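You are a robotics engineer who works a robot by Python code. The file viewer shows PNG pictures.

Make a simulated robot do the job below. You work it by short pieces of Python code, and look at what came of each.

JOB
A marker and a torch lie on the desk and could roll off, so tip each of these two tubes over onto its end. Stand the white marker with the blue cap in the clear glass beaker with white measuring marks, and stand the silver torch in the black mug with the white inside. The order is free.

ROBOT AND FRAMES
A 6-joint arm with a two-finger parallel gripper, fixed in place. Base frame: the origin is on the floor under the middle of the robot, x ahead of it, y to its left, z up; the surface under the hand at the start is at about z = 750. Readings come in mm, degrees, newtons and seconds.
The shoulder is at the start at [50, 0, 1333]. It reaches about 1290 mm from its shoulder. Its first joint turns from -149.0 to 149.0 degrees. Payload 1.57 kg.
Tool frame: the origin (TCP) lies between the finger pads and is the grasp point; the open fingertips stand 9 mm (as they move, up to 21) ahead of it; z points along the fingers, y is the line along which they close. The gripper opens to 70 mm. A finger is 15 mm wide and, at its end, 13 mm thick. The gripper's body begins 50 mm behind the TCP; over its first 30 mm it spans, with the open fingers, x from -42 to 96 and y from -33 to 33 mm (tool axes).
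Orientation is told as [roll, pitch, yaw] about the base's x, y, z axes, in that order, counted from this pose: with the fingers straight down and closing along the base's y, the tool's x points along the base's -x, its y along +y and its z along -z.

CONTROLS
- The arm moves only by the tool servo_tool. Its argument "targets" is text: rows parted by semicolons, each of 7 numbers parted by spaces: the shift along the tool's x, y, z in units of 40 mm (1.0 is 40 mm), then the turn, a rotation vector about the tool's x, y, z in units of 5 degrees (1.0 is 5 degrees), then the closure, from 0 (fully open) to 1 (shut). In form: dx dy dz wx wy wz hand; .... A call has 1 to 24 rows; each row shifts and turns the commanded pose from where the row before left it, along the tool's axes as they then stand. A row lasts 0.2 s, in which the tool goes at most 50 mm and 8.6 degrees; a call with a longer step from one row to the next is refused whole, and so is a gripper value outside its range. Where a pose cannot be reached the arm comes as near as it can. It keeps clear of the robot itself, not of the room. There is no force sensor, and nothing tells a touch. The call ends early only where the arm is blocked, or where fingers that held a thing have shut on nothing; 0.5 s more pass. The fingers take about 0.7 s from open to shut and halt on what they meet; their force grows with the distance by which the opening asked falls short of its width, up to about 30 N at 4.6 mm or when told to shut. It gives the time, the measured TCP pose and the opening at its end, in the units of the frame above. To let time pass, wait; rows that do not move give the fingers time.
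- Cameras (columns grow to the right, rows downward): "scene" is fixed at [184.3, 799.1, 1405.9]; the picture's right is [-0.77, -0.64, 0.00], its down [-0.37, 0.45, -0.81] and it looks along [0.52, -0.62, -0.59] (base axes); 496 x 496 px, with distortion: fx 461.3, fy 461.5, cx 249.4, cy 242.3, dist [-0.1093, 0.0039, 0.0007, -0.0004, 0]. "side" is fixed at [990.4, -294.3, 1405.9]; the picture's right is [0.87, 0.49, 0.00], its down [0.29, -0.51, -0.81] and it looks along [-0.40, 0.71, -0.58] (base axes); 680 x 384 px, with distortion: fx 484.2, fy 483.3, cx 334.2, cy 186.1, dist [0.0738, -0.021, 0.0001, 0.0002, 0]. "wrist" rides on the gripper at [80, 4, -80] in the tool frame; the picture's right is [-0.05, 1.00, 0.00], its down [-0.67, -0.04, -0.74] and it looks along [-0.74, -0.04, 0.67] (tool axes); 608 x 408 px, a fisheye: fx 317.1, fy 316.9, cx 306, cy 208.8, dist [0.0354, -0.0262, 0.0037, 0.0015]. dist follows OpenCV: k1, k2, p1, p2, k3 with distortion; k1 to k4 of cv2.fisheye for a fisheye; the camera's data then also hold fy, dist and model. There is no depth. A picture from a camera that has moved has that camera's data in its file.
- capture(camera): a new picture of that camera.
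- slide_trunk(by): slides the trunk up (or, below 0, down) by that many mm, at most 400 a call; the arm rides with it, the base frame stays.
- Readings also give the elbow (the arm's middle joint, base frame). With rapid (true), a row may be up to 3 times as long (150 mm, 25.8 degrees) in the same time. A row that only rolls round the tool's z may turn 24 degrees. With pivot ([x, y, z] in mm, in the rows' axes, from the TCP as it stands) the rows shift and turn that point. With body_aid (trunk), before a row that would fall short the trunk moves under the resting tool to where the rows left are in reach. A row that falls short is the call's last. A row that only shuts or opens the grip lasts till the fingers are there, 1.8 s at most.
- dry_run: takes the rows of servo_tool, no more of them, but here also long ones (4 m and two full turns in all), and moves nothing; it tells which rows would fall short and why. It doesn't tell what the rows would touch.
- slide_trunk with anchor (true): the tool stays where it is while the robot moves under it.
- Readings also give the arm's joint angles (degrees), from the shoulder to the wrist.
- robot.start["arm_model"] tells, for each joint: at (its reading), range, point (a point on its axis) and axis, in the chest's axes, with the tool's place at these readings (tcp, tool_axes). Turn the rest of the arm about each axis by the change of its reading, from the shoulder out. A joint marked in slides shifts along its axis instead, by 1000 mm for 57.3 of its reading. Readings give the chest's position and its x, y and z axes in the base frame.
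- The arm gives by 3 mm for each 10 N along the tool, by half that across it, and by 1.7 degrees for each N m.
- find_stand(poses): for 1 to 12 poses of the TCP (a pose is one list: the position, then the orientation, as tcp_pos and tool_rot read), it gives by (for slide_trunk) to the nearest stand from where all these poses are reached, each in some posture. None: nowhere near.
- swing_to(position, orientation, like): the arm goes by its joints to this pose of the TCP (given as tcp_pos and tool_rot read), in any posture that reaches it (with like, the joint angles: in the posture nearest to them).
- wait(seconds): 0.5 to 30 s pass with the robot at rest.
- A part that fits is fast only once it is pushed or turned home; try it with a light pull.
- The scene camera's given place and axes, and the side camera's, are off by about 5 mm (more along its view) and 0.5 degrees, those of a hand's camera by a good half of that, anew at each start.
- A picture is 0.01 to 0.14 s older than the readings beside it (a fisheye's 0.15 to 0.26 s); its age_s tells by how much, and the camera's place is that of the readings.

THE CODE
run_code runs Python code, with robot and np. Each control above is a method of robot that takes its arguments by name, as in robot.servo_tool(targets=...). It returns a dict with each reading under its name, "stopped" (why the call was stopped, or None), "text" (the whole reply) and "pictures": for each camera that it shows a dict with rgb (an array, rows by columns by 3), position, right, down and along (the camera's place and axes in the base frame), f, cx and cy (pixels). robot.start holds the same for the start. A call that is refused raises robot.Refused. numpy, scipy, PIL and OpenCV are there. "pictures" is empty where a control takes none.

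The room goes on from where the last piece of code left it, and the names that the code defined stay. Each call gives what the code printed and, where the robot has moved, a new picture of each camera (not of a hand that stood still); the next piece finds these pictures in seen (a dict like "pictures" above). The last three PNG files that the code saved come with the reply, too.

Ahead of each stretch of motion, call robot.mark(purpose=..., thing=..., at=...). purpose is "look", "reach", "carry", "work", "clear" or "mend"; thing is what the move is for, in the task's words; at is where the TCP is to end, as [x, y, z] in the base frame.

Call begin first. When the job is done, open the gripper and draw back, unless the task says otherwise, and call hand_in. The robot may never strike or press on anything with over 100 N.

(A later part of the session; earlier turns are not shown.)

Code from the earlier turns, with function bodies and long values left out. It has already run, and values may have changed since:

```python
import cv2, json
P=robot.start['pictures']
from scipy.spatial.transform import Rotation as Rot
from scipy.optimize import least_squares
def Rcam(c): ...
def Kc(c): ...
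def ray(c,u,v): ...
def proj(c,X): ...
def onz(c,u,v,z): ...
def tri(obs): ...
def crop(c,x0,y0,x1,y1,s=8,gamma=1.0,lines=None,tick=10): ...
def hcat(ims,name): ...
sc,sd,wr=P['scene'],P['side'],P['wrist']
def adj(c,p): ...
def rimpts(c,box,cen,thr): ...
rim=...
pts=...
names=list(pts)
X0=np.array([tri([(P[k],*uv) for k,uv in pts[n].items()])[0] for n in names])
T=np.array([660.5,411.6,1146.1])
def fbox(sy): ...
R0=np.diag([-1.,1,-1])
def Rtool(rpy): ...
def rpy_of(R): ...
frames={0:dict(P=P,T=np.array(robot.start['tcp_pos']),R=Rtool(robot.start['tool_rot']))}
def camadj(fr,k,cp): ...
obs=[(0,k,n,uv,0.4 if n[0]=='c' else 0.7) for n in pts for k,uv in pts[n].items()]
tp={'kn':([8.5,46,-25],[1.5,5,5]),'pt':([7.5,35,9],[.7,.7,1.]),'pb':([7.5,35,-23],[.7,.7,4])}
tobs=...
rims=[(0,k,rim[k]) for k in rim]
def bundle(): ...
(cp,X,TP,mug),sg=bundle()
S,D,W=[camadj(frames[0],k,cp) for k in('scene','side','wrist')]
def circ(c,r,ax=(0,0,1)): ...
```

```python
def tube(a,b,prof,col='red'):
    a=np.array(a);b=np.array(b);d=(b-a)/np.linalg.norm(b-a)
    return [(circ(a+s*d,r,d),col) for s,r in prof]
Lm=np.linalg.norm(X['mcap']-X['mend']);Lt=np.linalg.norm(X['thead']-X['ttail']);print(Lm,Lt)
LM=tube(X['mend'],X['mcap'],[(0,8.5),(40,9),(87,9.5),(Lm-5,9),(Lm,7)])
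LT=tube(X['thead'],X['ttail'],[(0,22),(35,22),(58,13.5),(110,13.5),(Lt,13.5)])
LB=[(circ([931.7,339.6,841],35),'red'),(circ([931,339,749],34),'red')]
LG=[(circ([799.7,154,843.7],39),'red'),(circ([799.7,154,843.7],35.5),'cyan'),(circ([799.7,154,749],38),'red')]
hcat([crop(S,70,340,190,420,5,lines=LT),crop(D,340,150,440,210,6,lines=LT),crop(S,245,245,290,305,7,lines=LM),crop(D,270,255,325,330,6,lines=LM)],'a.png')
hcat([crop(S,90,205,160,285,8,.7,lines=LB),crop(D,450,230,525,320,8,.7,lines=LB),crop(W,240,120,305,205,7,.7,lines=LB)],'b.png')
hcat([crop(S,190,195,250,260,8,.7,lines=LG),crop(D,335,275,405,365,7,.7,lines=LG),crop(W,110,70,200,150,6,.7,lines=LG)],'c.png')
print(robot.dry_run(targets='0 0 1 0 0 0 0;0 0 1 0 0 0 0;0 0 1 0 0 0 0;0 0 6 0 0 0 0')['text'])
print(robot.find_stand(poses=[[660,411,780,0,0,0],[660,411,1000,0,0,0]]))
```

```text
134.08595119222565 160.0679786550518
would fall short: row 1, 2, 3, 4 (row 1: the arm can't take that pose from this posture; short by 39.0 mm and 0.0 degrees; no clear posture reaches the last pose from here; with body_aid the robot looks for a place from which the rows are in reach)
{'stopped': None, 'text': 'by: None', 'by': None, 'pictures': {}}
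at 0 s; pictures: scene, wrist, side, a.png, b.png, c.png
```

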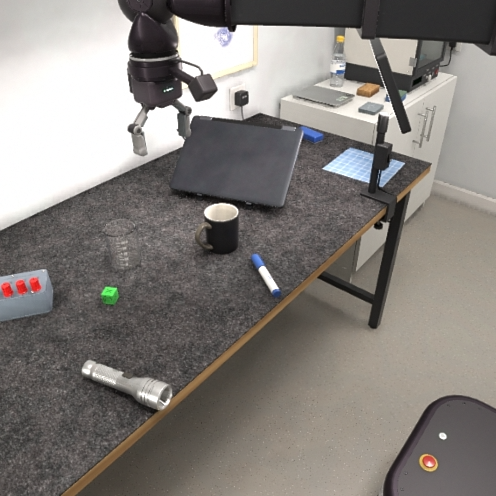

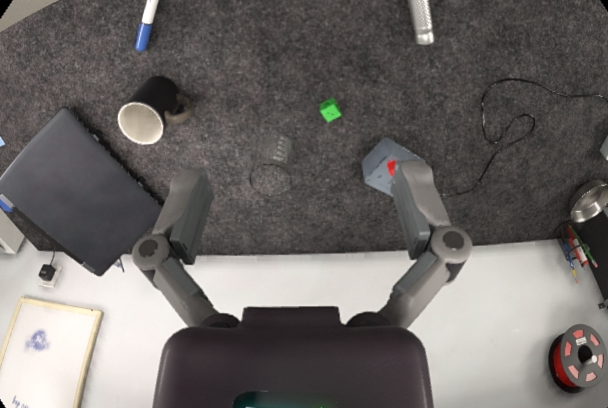

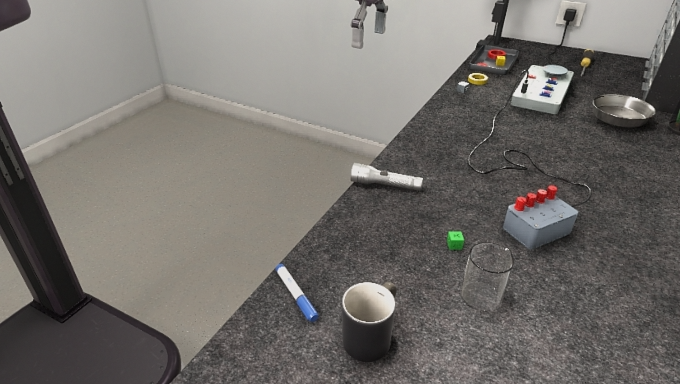

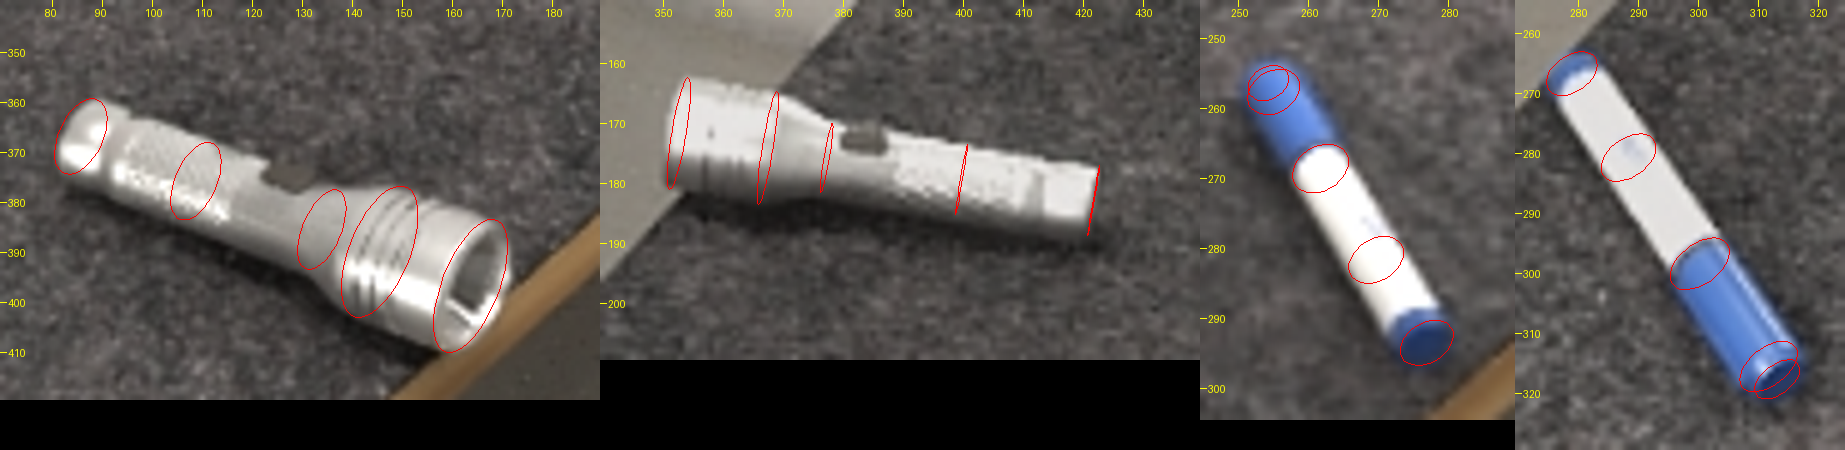

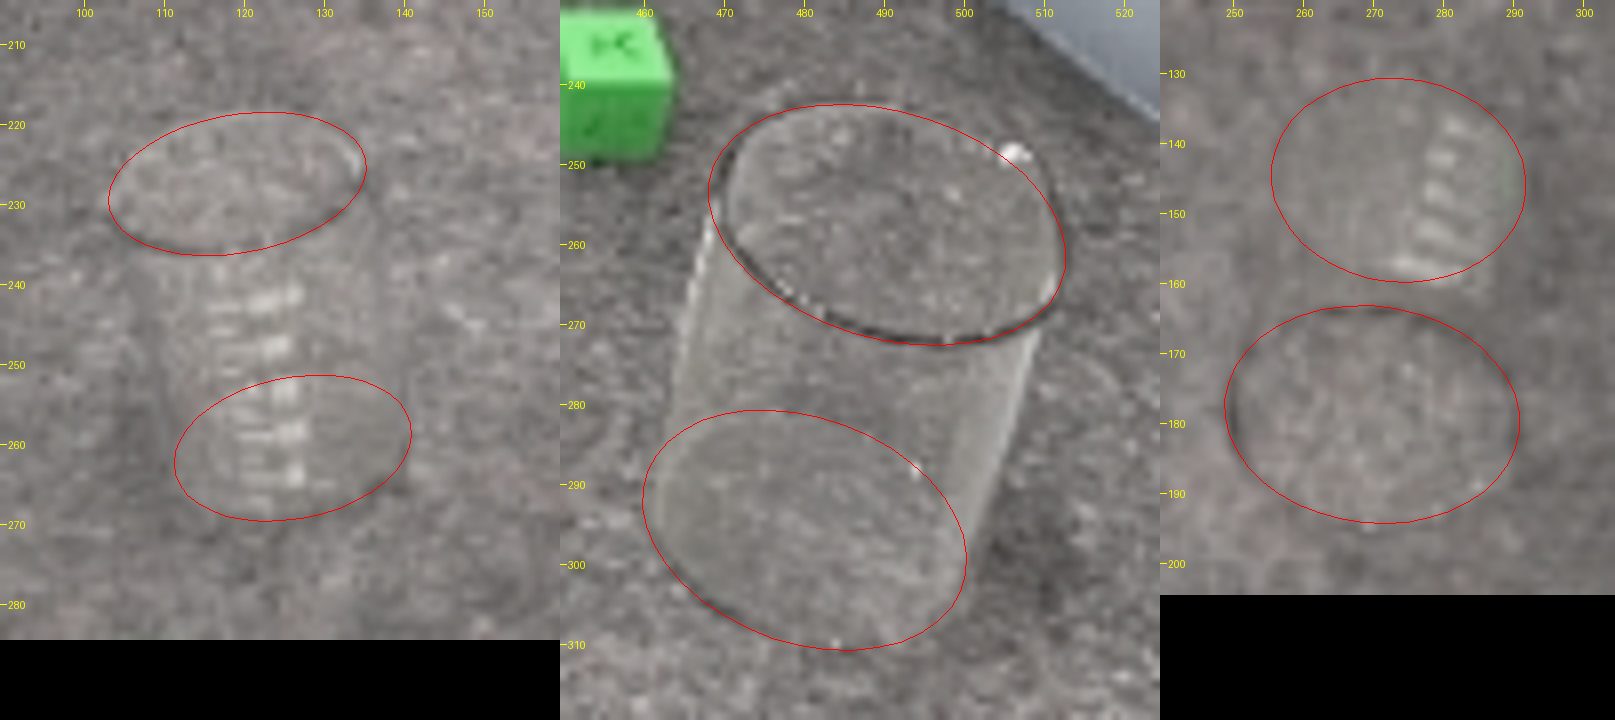

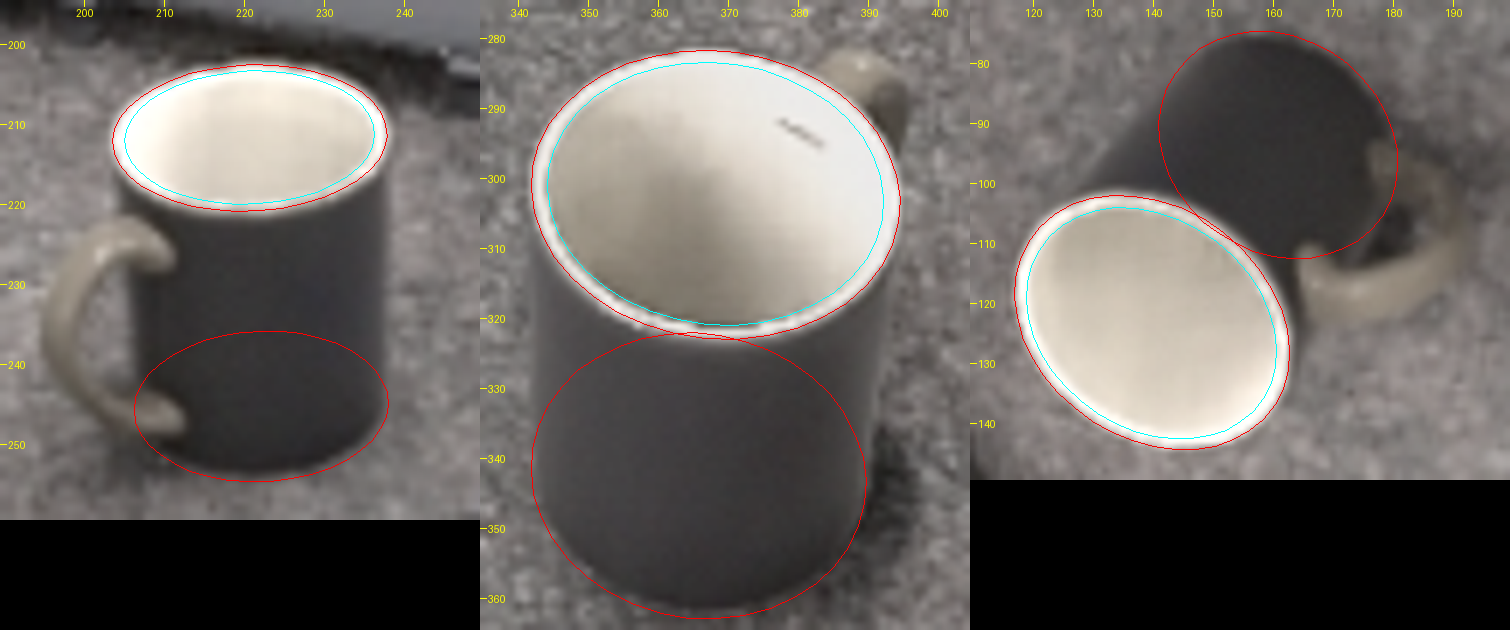

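```python
SH=np.array([49.3,0.8]); LW=186.0
def Rx(a):return Rot.from_euler('x',a,degrees=True).as_matrix()
def Ry(a):return Rot.from_euler('y',a,degrees=True).as_matrix()
def Rz(a):return Rot.from_euler('z',a,degrees=True).as_matrix()
# q = heading, radius, wrist height, roll, pitch, toolroll
def fk(q):
    R=Rz(q[0])@Rx(q[3])@Ry(-(q[4]+90))@Rz(-q[5])@R0
    w=np.r_[SH+q[1]*np.array([np.cos(np.radians(q[0])),np.sin(np.radians(q[0]))]),q[2]]
    return w+LW*R[:,2],R
def ik(T,R):
    w=np.array(T)-LW*R[:,2]; v=w[:2]-SH; h=np.degrees(np.arctan2(v[1],v[0]))
    M=Rz(-h)@R; z=M[:,2]; p=-np.degrees(np.arccos(z[0])); r=np.degrees(np.arctan2(z[1],-z[2]))
    N=(Rx(r)@Ry(-(p+90))).T@M@R0.T
    return np.array([h,np.linalg.norm(v),w[2],r,p,-np.degrees(np.arctan2(N[1,0],N[0,0]))])
def pose(r): return np.array(r['tcp_pos'],float),Rtool(r['tool_rot'])
def ease(n,a=.25):
    t=(np.arange(n)+.5)/n; v=np.minimum(1,np.minimum(t,1-t)/a); v=np.sin(v*np.pi/2); return np.cumsum(v)/v.sum()
def rows(T,R,poses,hand):
    hand=np.broadcast_to(hand,(len(poses),)); out=[];mx=[0,0]
    for (T2,R2),h in zip(poses,hand):
        d=R.T@(T2-T); w=Rot.from_matrix(R.T@R2).as_rotvec(degrees=True); mx=[max(mx[0],np.linalg.norm(d)),max(mx[1],np.linalg.norm(w))]
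        out.append(' '.join(f'{v:.4f}' for v in[*(d/40),*(w/5),h])); T,R=T2,R2
    print('rows',len(out),'max step',np.round(mx,1)); return '; '.join(out)
def show(r): print({k:r.get(k) for k in('stopped','time','tcp_pos','tool_rot','grip_width','joint angles','chest position')})
cur=robot.start; q0=ik(*pose(cur)); print(q0)
dm=X['mcap']-X['mend'];dm[2]=0;dm/=np.linalg.norm(dm); hm=np.degrees(np.arctan2(dm[1],dm[0]))
Rg=Rz(hm)@Ry(-30)@R0; cm=X['mcap']-110*dm; cm[2]=758.3; Tg=cm-Rg[:,2]*(773.8-758.3)/np.cos(np.radians(30))
qg=ik(Tg,Rg); print(hm,Tg,Rg[:,2],qg)
BK=np.array([931.6,339.5])
for h in(50,65,80,95):
    Rp=Rz(h+180)@Ry(60)@R0; Tp=np.r_[BK,863]-18*Rp[:,2]; print(h,Rp@Rg.T@dm,Tp,Tp-LW*Rp[:,2],ik(Tp,Rp))
# arm underside and laptop
for uv in[(240,27),(300,26),(368,38),(430,43),(200,25)]:
    o,d=ray(S,*uv); n=np.array([-np.sin(np.radians(34)),np.cos(np.radians(34)),0]); a=np.array([n[1],-n[0],0])
    for hw in(35,55):
        p=o+d*(hw-(o-[*SH,0])@n)/(d@n); print(uv,hw,round((p-[*SH,0])@a),round(p[2]-1333))
print('laptop',tri([(S,171,187),(W,166,207)]),tri([(S,283,207),(W,65,107)]),tri([(S,194,117),(W,100,276)]),tri([(S,303,128),(W,-3,187)]))
qa=qg.copy();qa[2]=q0[2]
txt=rows(*pose(cur),[fk(q0+(qa-q0)*s) for s in ease(9)],0)
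print(robot.dry_run(targets=txt)['text'])
```

```text
[  33.89  736.69 1332.1     0.06  -90.08   33.99]
-30.585730260429 [603.7  208.19 773.8 ] [ 0.43 -0.25 -0.87] [ 28.23 538.4  934.88 -26.29 -75.    62.34]
50 [-0. -0. -1.] [921.58 327.56 872.  ] [818.04 204.16 965.  ] [ 14.82 795.18 965.    44.94 -44.94 125.35]
65 [-0. -0. -1.] [925.01 325.37 872.  ] [856.94 179.38 965.  ] [ 12.47 827.14 965.    53.97 -58.21 110.97]
80 [-0. -0. -1.] [928.89 324.15 872.  ] [900.92 165.51 965.  ] [ 10.95 867.4  965.    58.28 -71.96 100.84]
95 [ 0. -0. -1.] [932.96 323.97 872.  ] [947.  163.5 965. ] [ 10.27 912.32 965.    59.89 -85.44  92.64]
(240, 27) 35 622 -32
(240, 27) 55 619 -28
(300, 26) 35 554 -29
(300, 26) 55 554 -26
(368, 38) 35 477 -40
(368, 38) 55 480 -36
(430, 43) 35 407 -41
(430, 43) 55 413 -37
(200, 25) 35 668 -30
(200, 25) 55 664 -27
laptop (array([1030.82,   98.85,  801.62]), [0.8, 0.8]) (array([778.36, -60.02, 760.98]), [1.9, 1.9]) (array([1185.41, -146.58,  888.  ]), [1.1, 1.1]) (array([ 843.54, -231.34,  905.17]), [8.1, 8.1])
rows 9 max step [29.1  6. ]
every row is in reach
at 0 s; pictures: scene, wrist, side
```

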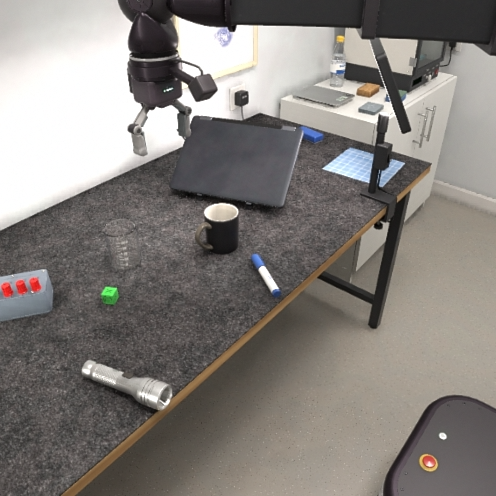

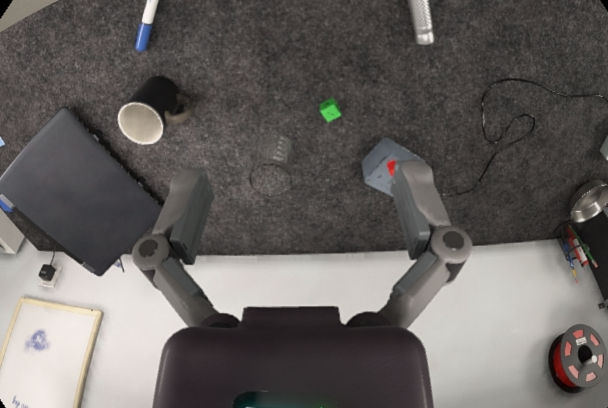

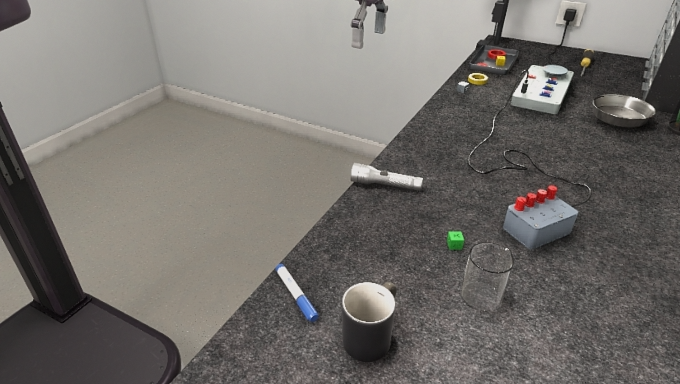

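```python
robot.mark(purpose='reach',thing='white marker with the blue cap',at=[round(float(v),1) for v in Tg])
cur=robot.servo_tool(targets=txt); show(cur)
T1,R1=pose(cur); err=np.linalg.norm(T1[:2]-Tg[:2]); ea=Rot.from_matrix(R1.T@Rg).magnitude()*57.3; print(err,ea)
if err<4 and ea<2 and not cur['stopped']:
    cur=robot.slide_trunk(by=float(max(-400,Tg[2]-T1[2]))); show(cur)
```

```text
{'stopped': None, 'time': 2.3, 'tcp_pos': [603.6, 208.0, 1171.2], 'tool_rot': [0.0, -29.8, -30.4], 'grip_width': 69.7, 'joint angles': [-28.2, 0.0, 1.5, 1.8, -26.1, -74.9, 62.0], 'chest position': [-0.8, 0.9, 1332.4]}
0.21684216342940857 0.2729590993716644
{'stopped': None, 'time': 7.2, 'tcp_pos': [605.0, 207.6, 774.8], 'tool_rot': [-0.1, -29.8, -30.4], 'grip_width': 69.7, 'joint angles': [-28.2, 0.0, 1.5, 1.8, -26.2, -75.0, 62.0], 'chest position': [-1.4, -0.9, 934.7]}
at 7 s; pictures: scene, wrist, side
```

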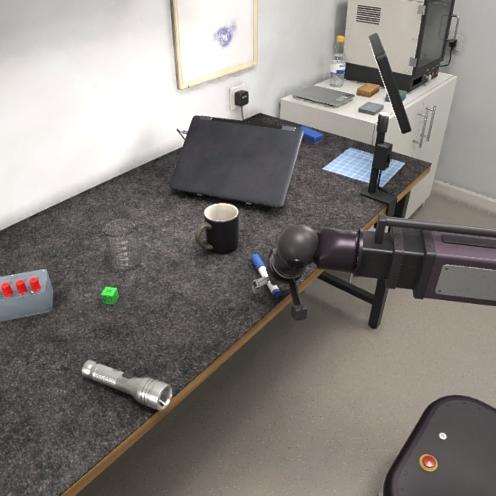

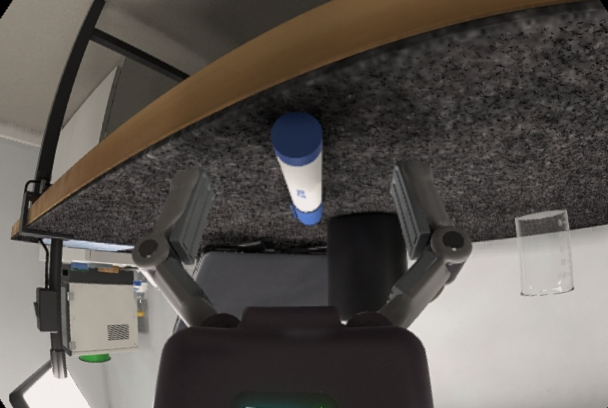

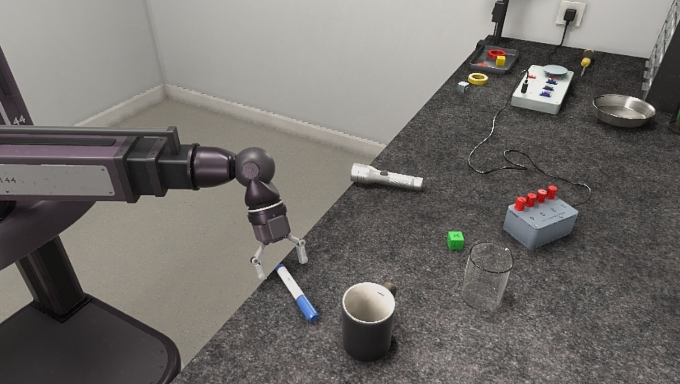

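```python
def addframe(i,r):
    T,R=pose(r); frames[i]=dict(P=dict(seen),T=T,R=R); return [camadj(frames[i],k,cp) for k in('scene','side','wrist')]
S1,D1,W1=addframe(1,cur)
print(frames[1]['R'].T@(seen['wrist']['position']-frames[1]['T']),W1['position'])
def tl(fr,p): return fr['T']+np.atleast_2d(p)@fr['R'].T
def kn(fr): return [(tl(fr,TP['kn']*[sx,sy,1]),'cyan') for sx in(1,-1) for sy in(1,-1)]+[(tl(fr,[TP['pt']*[sx,sy,1] for sx in (1,-1)]),'lime') for sy in(1,-1)]
hcat([crop(W1,255,95,345,235,7,.7,lines=LM),crop(W1,500,195,590,310,8,.8,lines=LB)],'a.png')
hcat([crop(S1,240,240,315,325,9,.7,lines=kn(frames[1])),crop(D1,240,215,325,300,9,.7,lines=kn(frames[1]))],'b.png')
hcat([crop(W1,315,195,410,330,6,.5,lines=LG),crop(W1,500,195,590,310,8,.8)],'c.png')
```

```text
[ 81.52   3.63 -78.15] [514.04 268.09 802.68]
at 7 s; pictures: a.png, b.png, c.png
```

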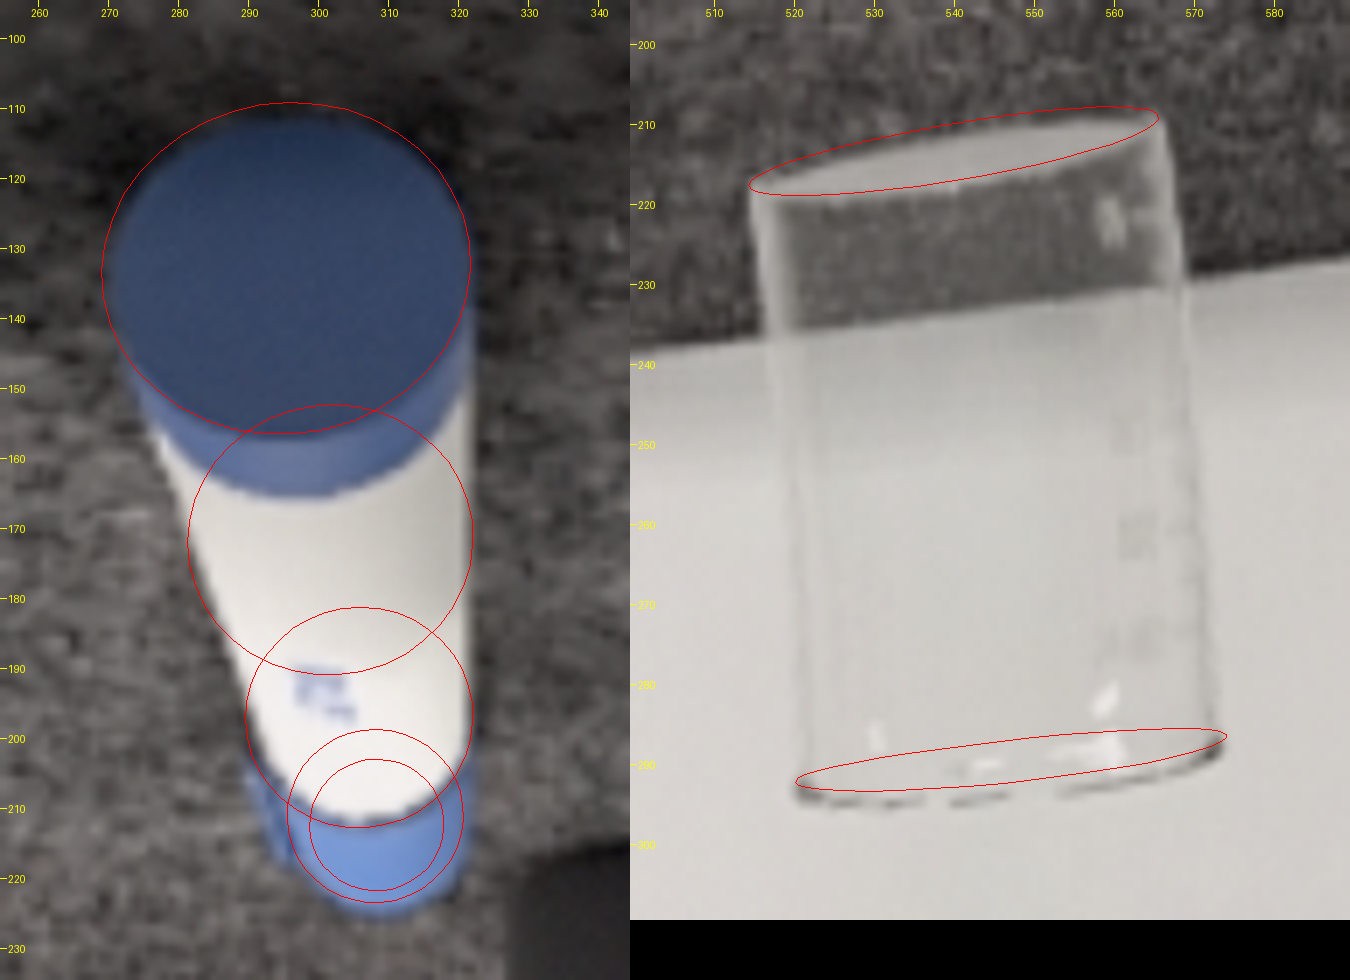

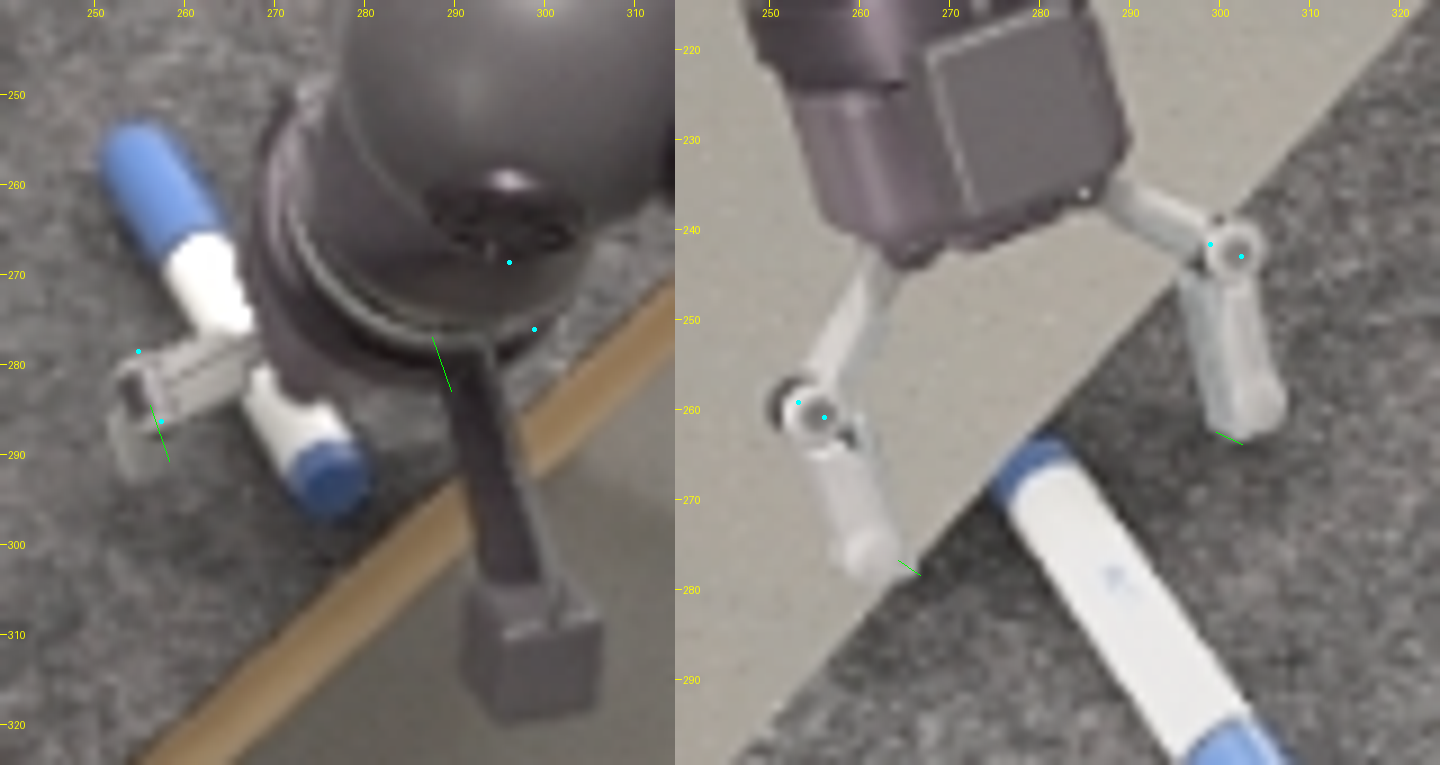

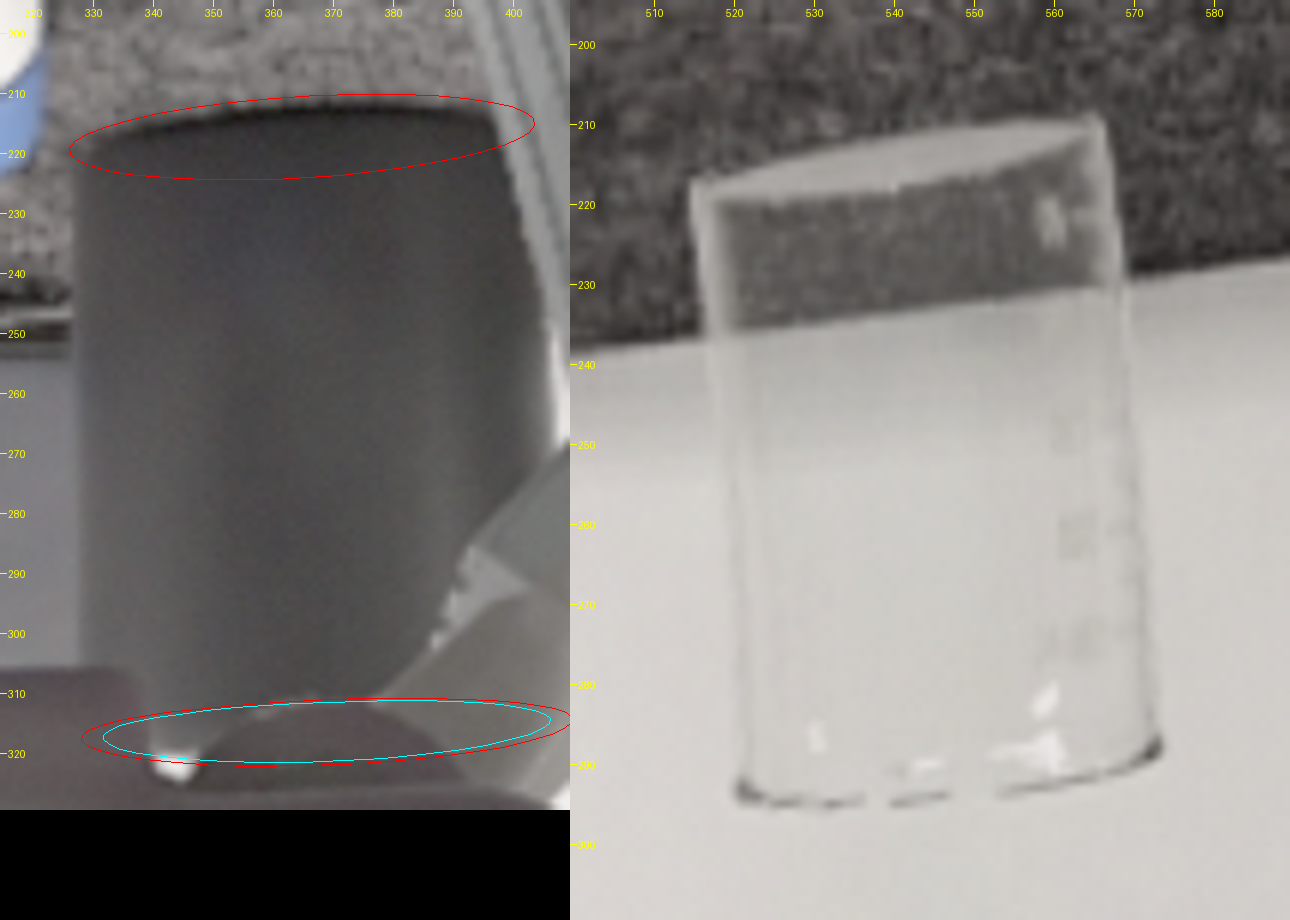

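```python
T1,R1=pose(cur); T1=T1-[0.6,0,1]
mt=[R1.T@(X[n]+[0,0,.6]-T1) for n in('mend','mcap')]; print(mt)
OB={'mug':([799.7,154],39,846),'handle':([812,212],22,838),'beaker':([931.6,339.5],38,844),'cube':([851,443],18,775),'box':([1000,540],90,835),'laptop':([930,-80],150,880)}
def gp(w):  # gripper sample points (x,y,z,r)
    L=[]
    for sy in(1,-1):
        L+=[(0,sy*(w/2+6),(4 if w>60 else 15),9),(0,sy*(w/2+10),(-28 if w>60 else -17),11)]
        L+=[(x,sy*25,z,9) for x in(-34,34) for z in(-58,-90,-120)]
    L+=[(88,4,-88,26),(0,0,-186,48),(0,0,-140,42)]
    return L
def clear(poses,ptsl,OB):
    A=np.array(ptsl,float); out={}
    for i,(T,R) in enumerate(poses):
        p=T+A[:,:3]@R.T
        for n,(c,r,z) in OB.items():
            d=np.hypot(np.maximum(0,np.linalg.norm(p[:,:2]-c,axis=1)-r),np.maximum(0,p[:,2]-z))-A[:,3]
            if d.min()<out.get(n,(1e9,))[0]: out[n]=(round(float(d.min())),i,int(d.argmin()))
        d=(p[:,2]-750-A[:,3]).min()
        if d<out.get('desk',(1e9,))[0]: out['desk']=(round(float(d)),i)
    return out
mp=[(*(mt[0]+(mt[1]-mt[0])*s),9) for s in np.linspace(0.05,.95,8)]
for h in(50,65,80):
  for lift in(150,170,190):
    Rp=Rz(h+180)@Ry(60)@R0; Tp=np.r_[BK,863]-Rp@mt[1]; qb=ik(Tp,Rp); qa=qg.copy(); qa[2]+=lift; qb[2]=qa[2]
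    ps=[fk(qa+(qb-qa)*s) for s in np.linspace(0,1,41)]
    print(h,lift,clear(ps,gp(17)+mp,OB))
  print(np.array([T+R@mt[1] for T,R in ps[::5]]).round())
```

```text
[array([21.67,  0.22,  5.57]), array([-94.38,  -0.1 ,  72.74])]
50 150 {'mug': (21, 13, 26), 'handle': (6, 19, 26), 'beaker': (9, 35, 26), 'cube': (134, 35, 26), 'box': (121, 40, 26), 'laptop': (166, 4, 26), 'desk': (88, 26)}
50 170 {'mug': (34, 14, 26), 'handle': (24, 20, 26), 'beaker': (28, 34, 26), 'cube': (146, 34, 26), 'box': (129, 40, 26), 'laptop': (168, 8, 26), 'desk': (108, 26)}
50 190 {'mug': (50, 16, 26), 'handle': (43, 20, 26), 'beaker': (47, 33, 26), 'cube': (160, 34, 26), 'box': (140, 40, 26), 'laptop': (171, 7, 26), 'desk': (128, 26)}
[[705. 148. 948.]
 [730. 168. 927.]
 [755. 190. 909.]
 [780. 213. 895.]
 [805. 239. 885.]
 [833. 265. 882.]
 [862. 292. 885.]
 [895. 317. 895.]
 [932. 339. 914.]]
65 150 {'mug': (20, 13, 26), 'handle': (3, 18, 26), 'beaker': (5, 35, 26), 'cube': (129, 34, 26), 'box': (121, 40, 26), 'laptop': (167, 5, 26), 'desk': (77, 23)}
65 170 {'mug': (29, 13, 26), 'handle': (16, 20, 26), 'beaker': (23, 34, 26), 'cube': (141, 33, 26), 'box': (129, 40, 26), 'laptop': (168, 5, 26), 'desk': (97, 23)}
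65 190 {'mug': (43, 15, 26), 'handle': (34, 20, 26), 'beaker': (42, 33, 26), 'cube': (154, 33, 26), 'box': (140, 40, 26), 'laptop': (171, 6, 26), 'desk': (117, 23)}
[[705. 148. 948.]
 [729. 168. 922.]
 [753. 191. 900.]
 [777. 216. 884.]
 [803. 243. 874.]
 [830. 270. 871.]
 [861. 296. 877.]
 [894. 320. 891.]
 [932. 339. 914.]]
80 150 {'mug': (19, 12, 26), 'handle': (5, 18, 26), 'beaker': (2, 35, 26), 'cube': (124, 33, 26), 'box': (121, 40, 26), 'laptop': (166, 4, 26), 'desk': (68, 23)}
80 170 {'mug': (25, 13, 26), 'handle': (10, 19, 26), 'beaker': (20, 34, 26), 'cube': (136, 32, 26), 'box': (129, 40, 26), 'laptop': (168, 6, 26), 'desk': (88, 23)}
80 190 {'mug': (37, 15, 26), 'handle': (26, 19, 26), 'beaker': (38, 33, 26), 'cube': (149, 32, 26), 'box': (140, 40, 26), 'laptop': (170, 6, 26), 'desk': (108, 23)}
[[705. 148. 948.]
 [729. 168. 918.]
 [752. 191. 893.]
 [775. 217. 875.]
 [801. 244. 864.]
 [829. 272. 863.]
 [859. 299. 870.]
 [894. 322. 887.]
 [932. 340. 914.]]
at 7 s; pictures: none, as the robot has not moved
```

```python
cur=robot.servo_tool(targets='0 0 0 0 0 0 1'); show(cur)
gp1=cur
Rp=Rz(50+180)@Ry(60)@R0; Tp=np.r_[BK,753]-Rp@mt[1]
if 12<cur['grip_width']<20:
    robot.mark(purpose='carry',thing='white marker with the blue cap',at=[round(float(v),1) for v in Tp])
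    cur=robot.slide_trunk(by=180); show(cur)
    qa=qg.copy(); qa[2]+=180; qb=ik(Tp,Rp); qb[2]=qa[2]
    txt=rows(*fk(qa),[fk(qa+(qb-qa)*s) for s in ease(19)],1)
    dr=robot.dry_run(targets=txt)['text']; print(dr)
    if 'every row' in dr and cur['grip_width']>12:
        cur=robot.servo_tool(targets=txt); show(cur); print(fk(qb)[0],rpy_of(Rp))
```

```text
{'stopped': None, 'time': 8.2, 'tcp_pos': [604.5, 207.7, 775.1], 'tool_rot': [-0.1, -29.8, -30.4], 'grip_width': 16.7, 'joint angles': [-28.3, 0.0, 1.5, 1.8, -26.2, -75.0, 62.0], 'chest position': [-1.5, -0.9, 935.0]}
{'stopped': None, 'time': 10.7, 'tcp_pos': [605.1, 207.9, 954.0], 'tool_rot': [-0.1, -29.8, -30.4], 'grip_width': 16.7, 'joint angles': [-28.2, 0.0, 1.5, 1.8, -26.2, -75.0, 62.0], 'chest position': [-0.0, 0.2, 1115.5]}
rows 19 max step [24.9  8.4]
every row is in reach
{'stopped': None, 'time': 15.1, 'tcp_pos': [923.1, 327.2, 1022.6], 'tool_rot': [0.3, 59.9, -129.5], 'grip_width': 16.7, 'joint angles': [-14.8, 0.0, 8.9, 9.2, 44.9, -45.1, 125.2], 'chest position': [0.1, 0.1, 1115.8]}
[ 921.52  327.32 1021.88] [   0.   60. -130.]
at 15 s; pictures: scene, wrist, side
```

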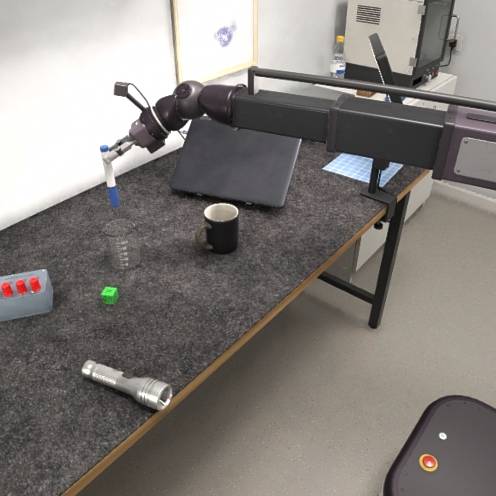

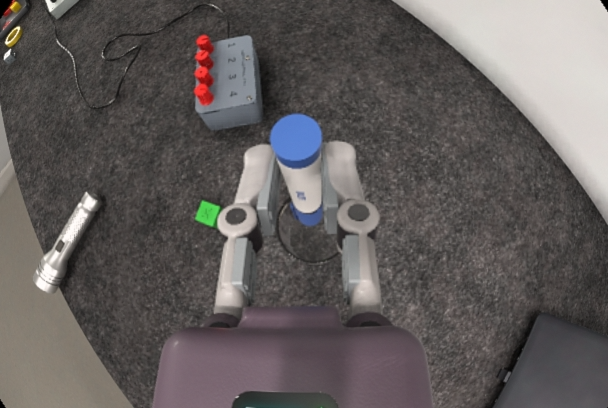

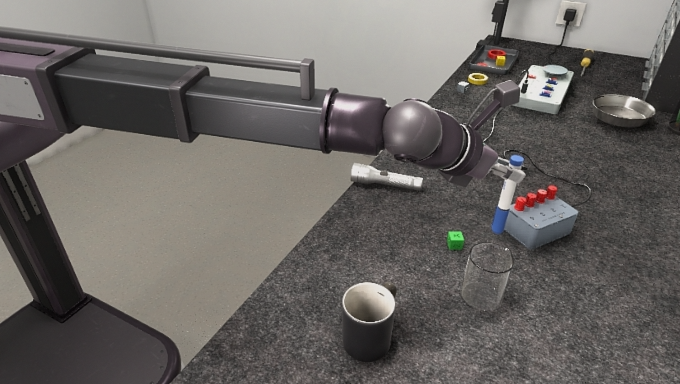

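```python
S2,D2,W2=addframe(2,cur); fr=frames[2]
print(fr['R'].T@(seen['wrist']['position']-fr['T']))
e=tl(fr,mt); print(e)
L=tube(e[0],e[1],[(0,8.5),(87,9.5),(Lm-5,9),(Lm,7)])
LB=[(circ([931.7,339.6,842],35),'red'),(circ([931.3,339.3,750],34),'cyan')]
hcat([crop(S2,85,135,150,280,6,.8,lines=L+LB),crop(D2,455,145,535,320,5,.8,lines=L+LB),crop(W2,255,100,360,275,5,.7,lines=L+LB)],'a.png')
hcat([crop(S2,90,140,130,215,11,.8),crop(D2,485,148,530,243,9,.8),crop(W2,25,185,110,300,7,.9,lines=LT)],'b.png')
```

```text
[ 79.13   4.38 -79.22]
[[ 933.27  339.15 1038.55]
 [ 933.24  339.06  904.47]]
at 15 s; pictures: a.png, b.png
```

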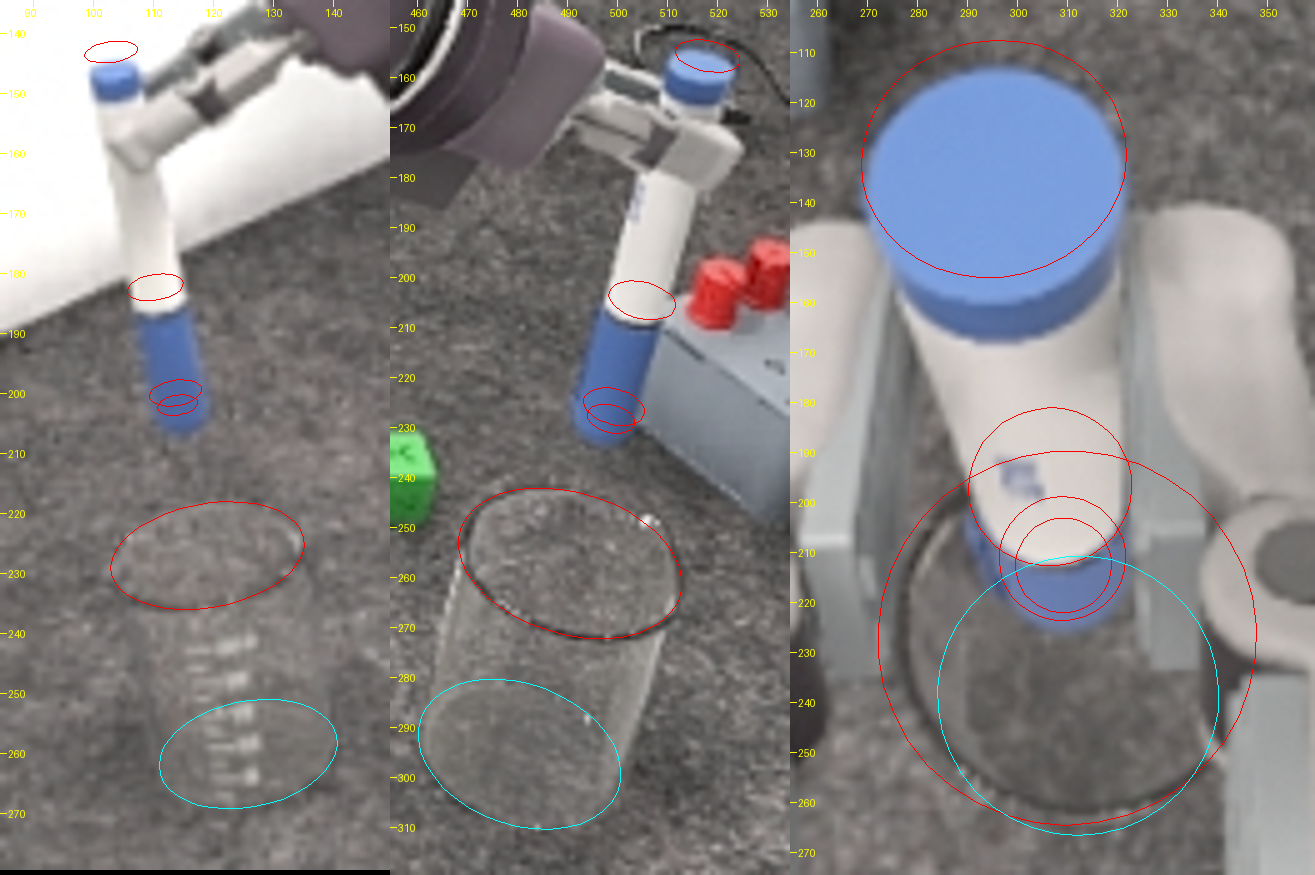

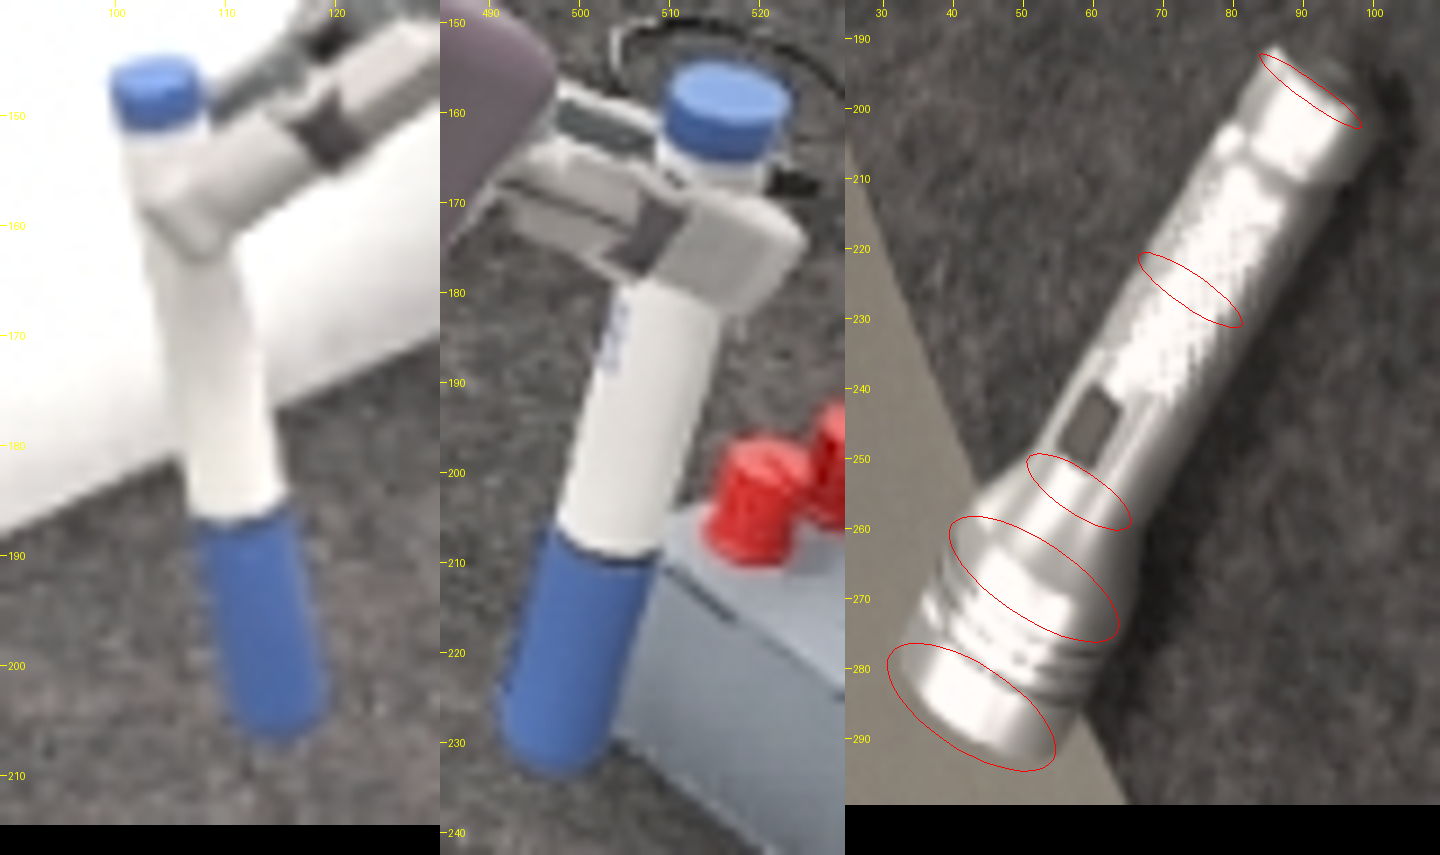

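```python
print(tri([(S2,103.5,146.3),(D2,516.5,157.5)]),tri([(S2,114.4,205.3),(D2,497.4,230.8)]))
print(tri([(S2,103.5,146.3),(D2,516.5,157.5),(W2,295.8,136.5)]))
LC=[(np.array([X[n] for n in('c1','c2','c3','c4','c1')]),'red')]
hcat([crop(W2,185,190,235,240,12,1,lines=LC),crop(W2,185,190,235,240,12,1)],'a.png')
hcat([crop(W2,185,25,270,135,7,.9),crop(D2,495,178,585,255,7,.9),crop(S2,0,260,60,325,8,.9)],'b.png')
```

```text
(array([ 931.41,  340.99, 1033.5 ]), [0.6, 0.6]) (array([932.23, 340.63, 897.49]), [0.0, 0.0])
(array([ 932.39,  340.  , 1033.48]), [1.0, 1.1, 1.1])
at 15 s; pictures: a.png, b.png
```

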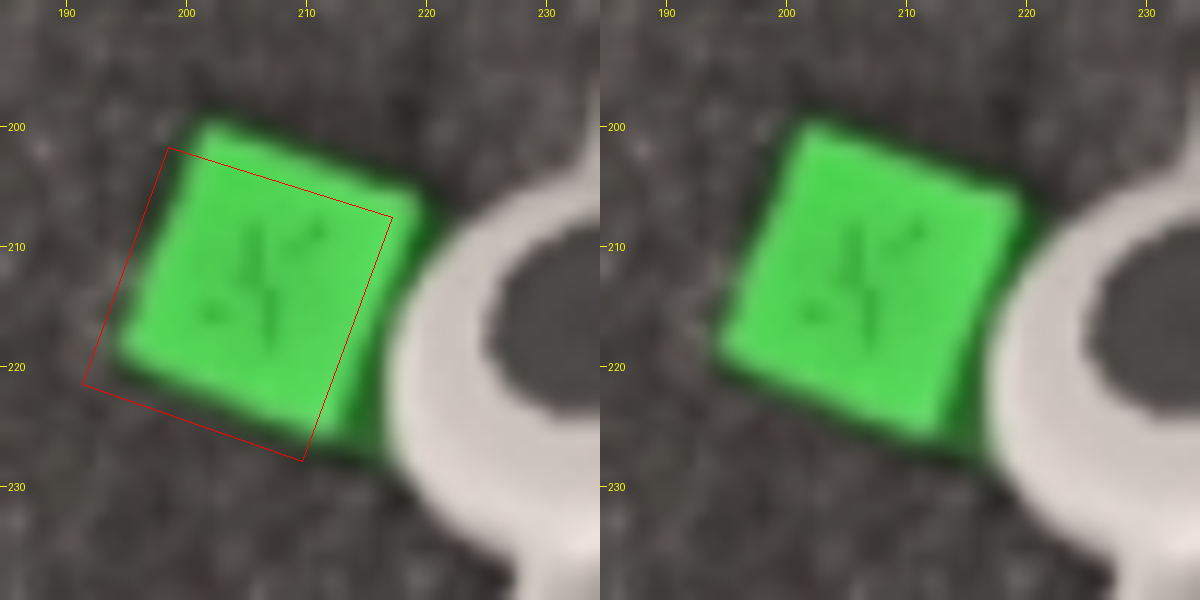

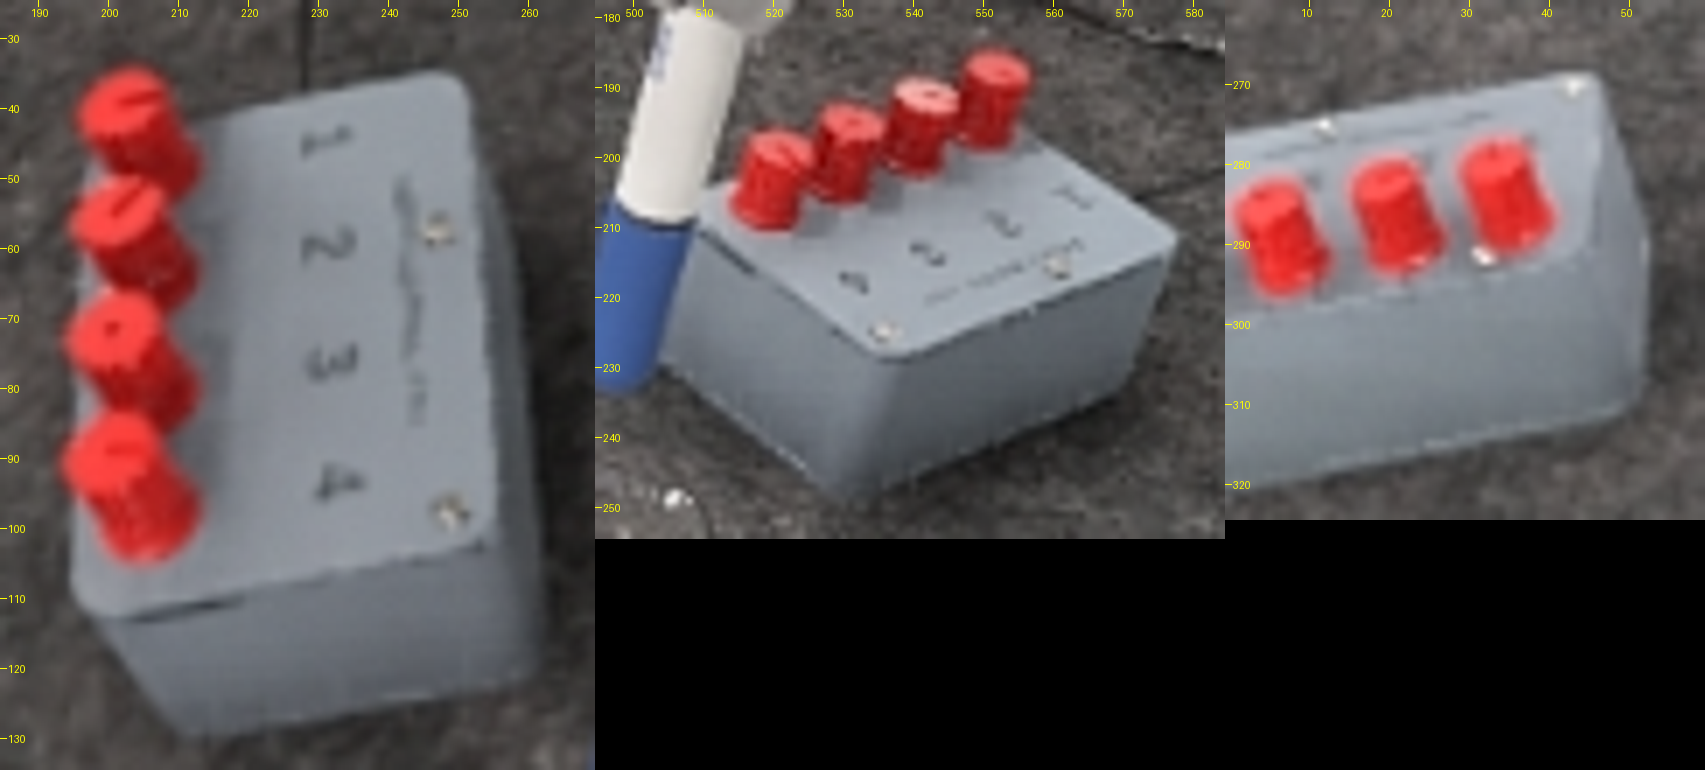

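```python
cur=robot.slide_trunk(by=-146.5); show(cur); qc=qb.copy(); qc[2]-=146.5
```

```text
{'stopped': None, 'time': 17.3, 'tcp_pos': [923.0, 327.3, 876.0], 'tool_rot': [0.4, 59.7, -129.5], 'grip_width': 16.7, 'joint angles': [-14.8, 0.0, 8.9, 9.2, 44.8, -45.2, 125.2], 'chest position': [0.3, 0.3, 969.0]}
at 17 s; pictures: scene, wrist, side
```

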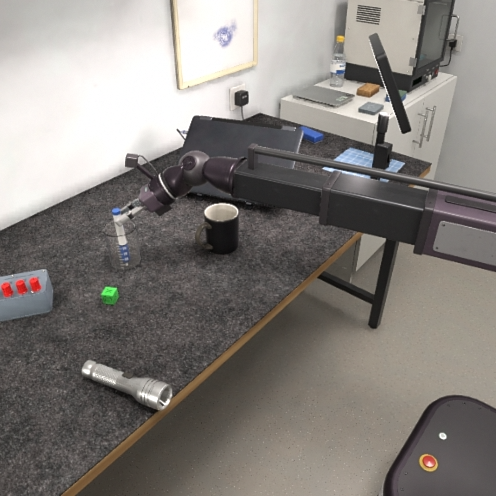

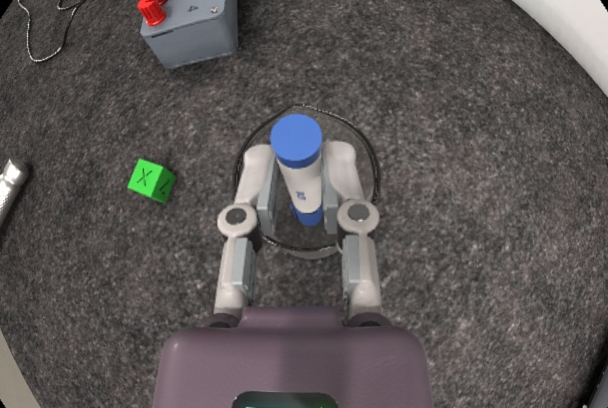

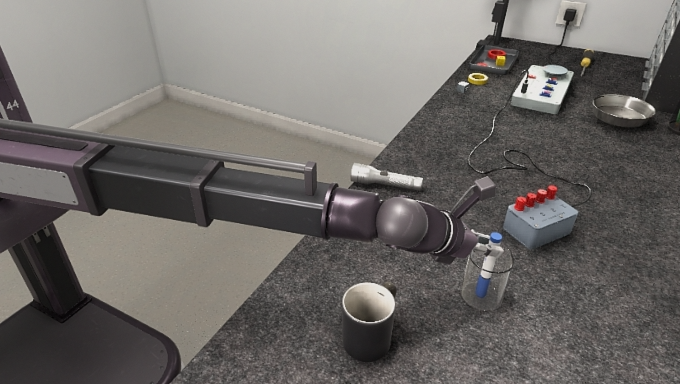

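```python
S3,D3,W3=addframe(3,cur); fr=frames[3]
L=tube([931.8,340.6,886.8],[932.2,340.6,751.8],[(0,8.5),(135,7)])
hcat([crop(S3,90,190,160,280,8,.8,lines=L),crop(D3,450,220,525,320,7,.8,lines=L),crop(W3,240,100,380,290,4,.7)],'a.png')
```

```text
at 17 s; pictures: a.png
```

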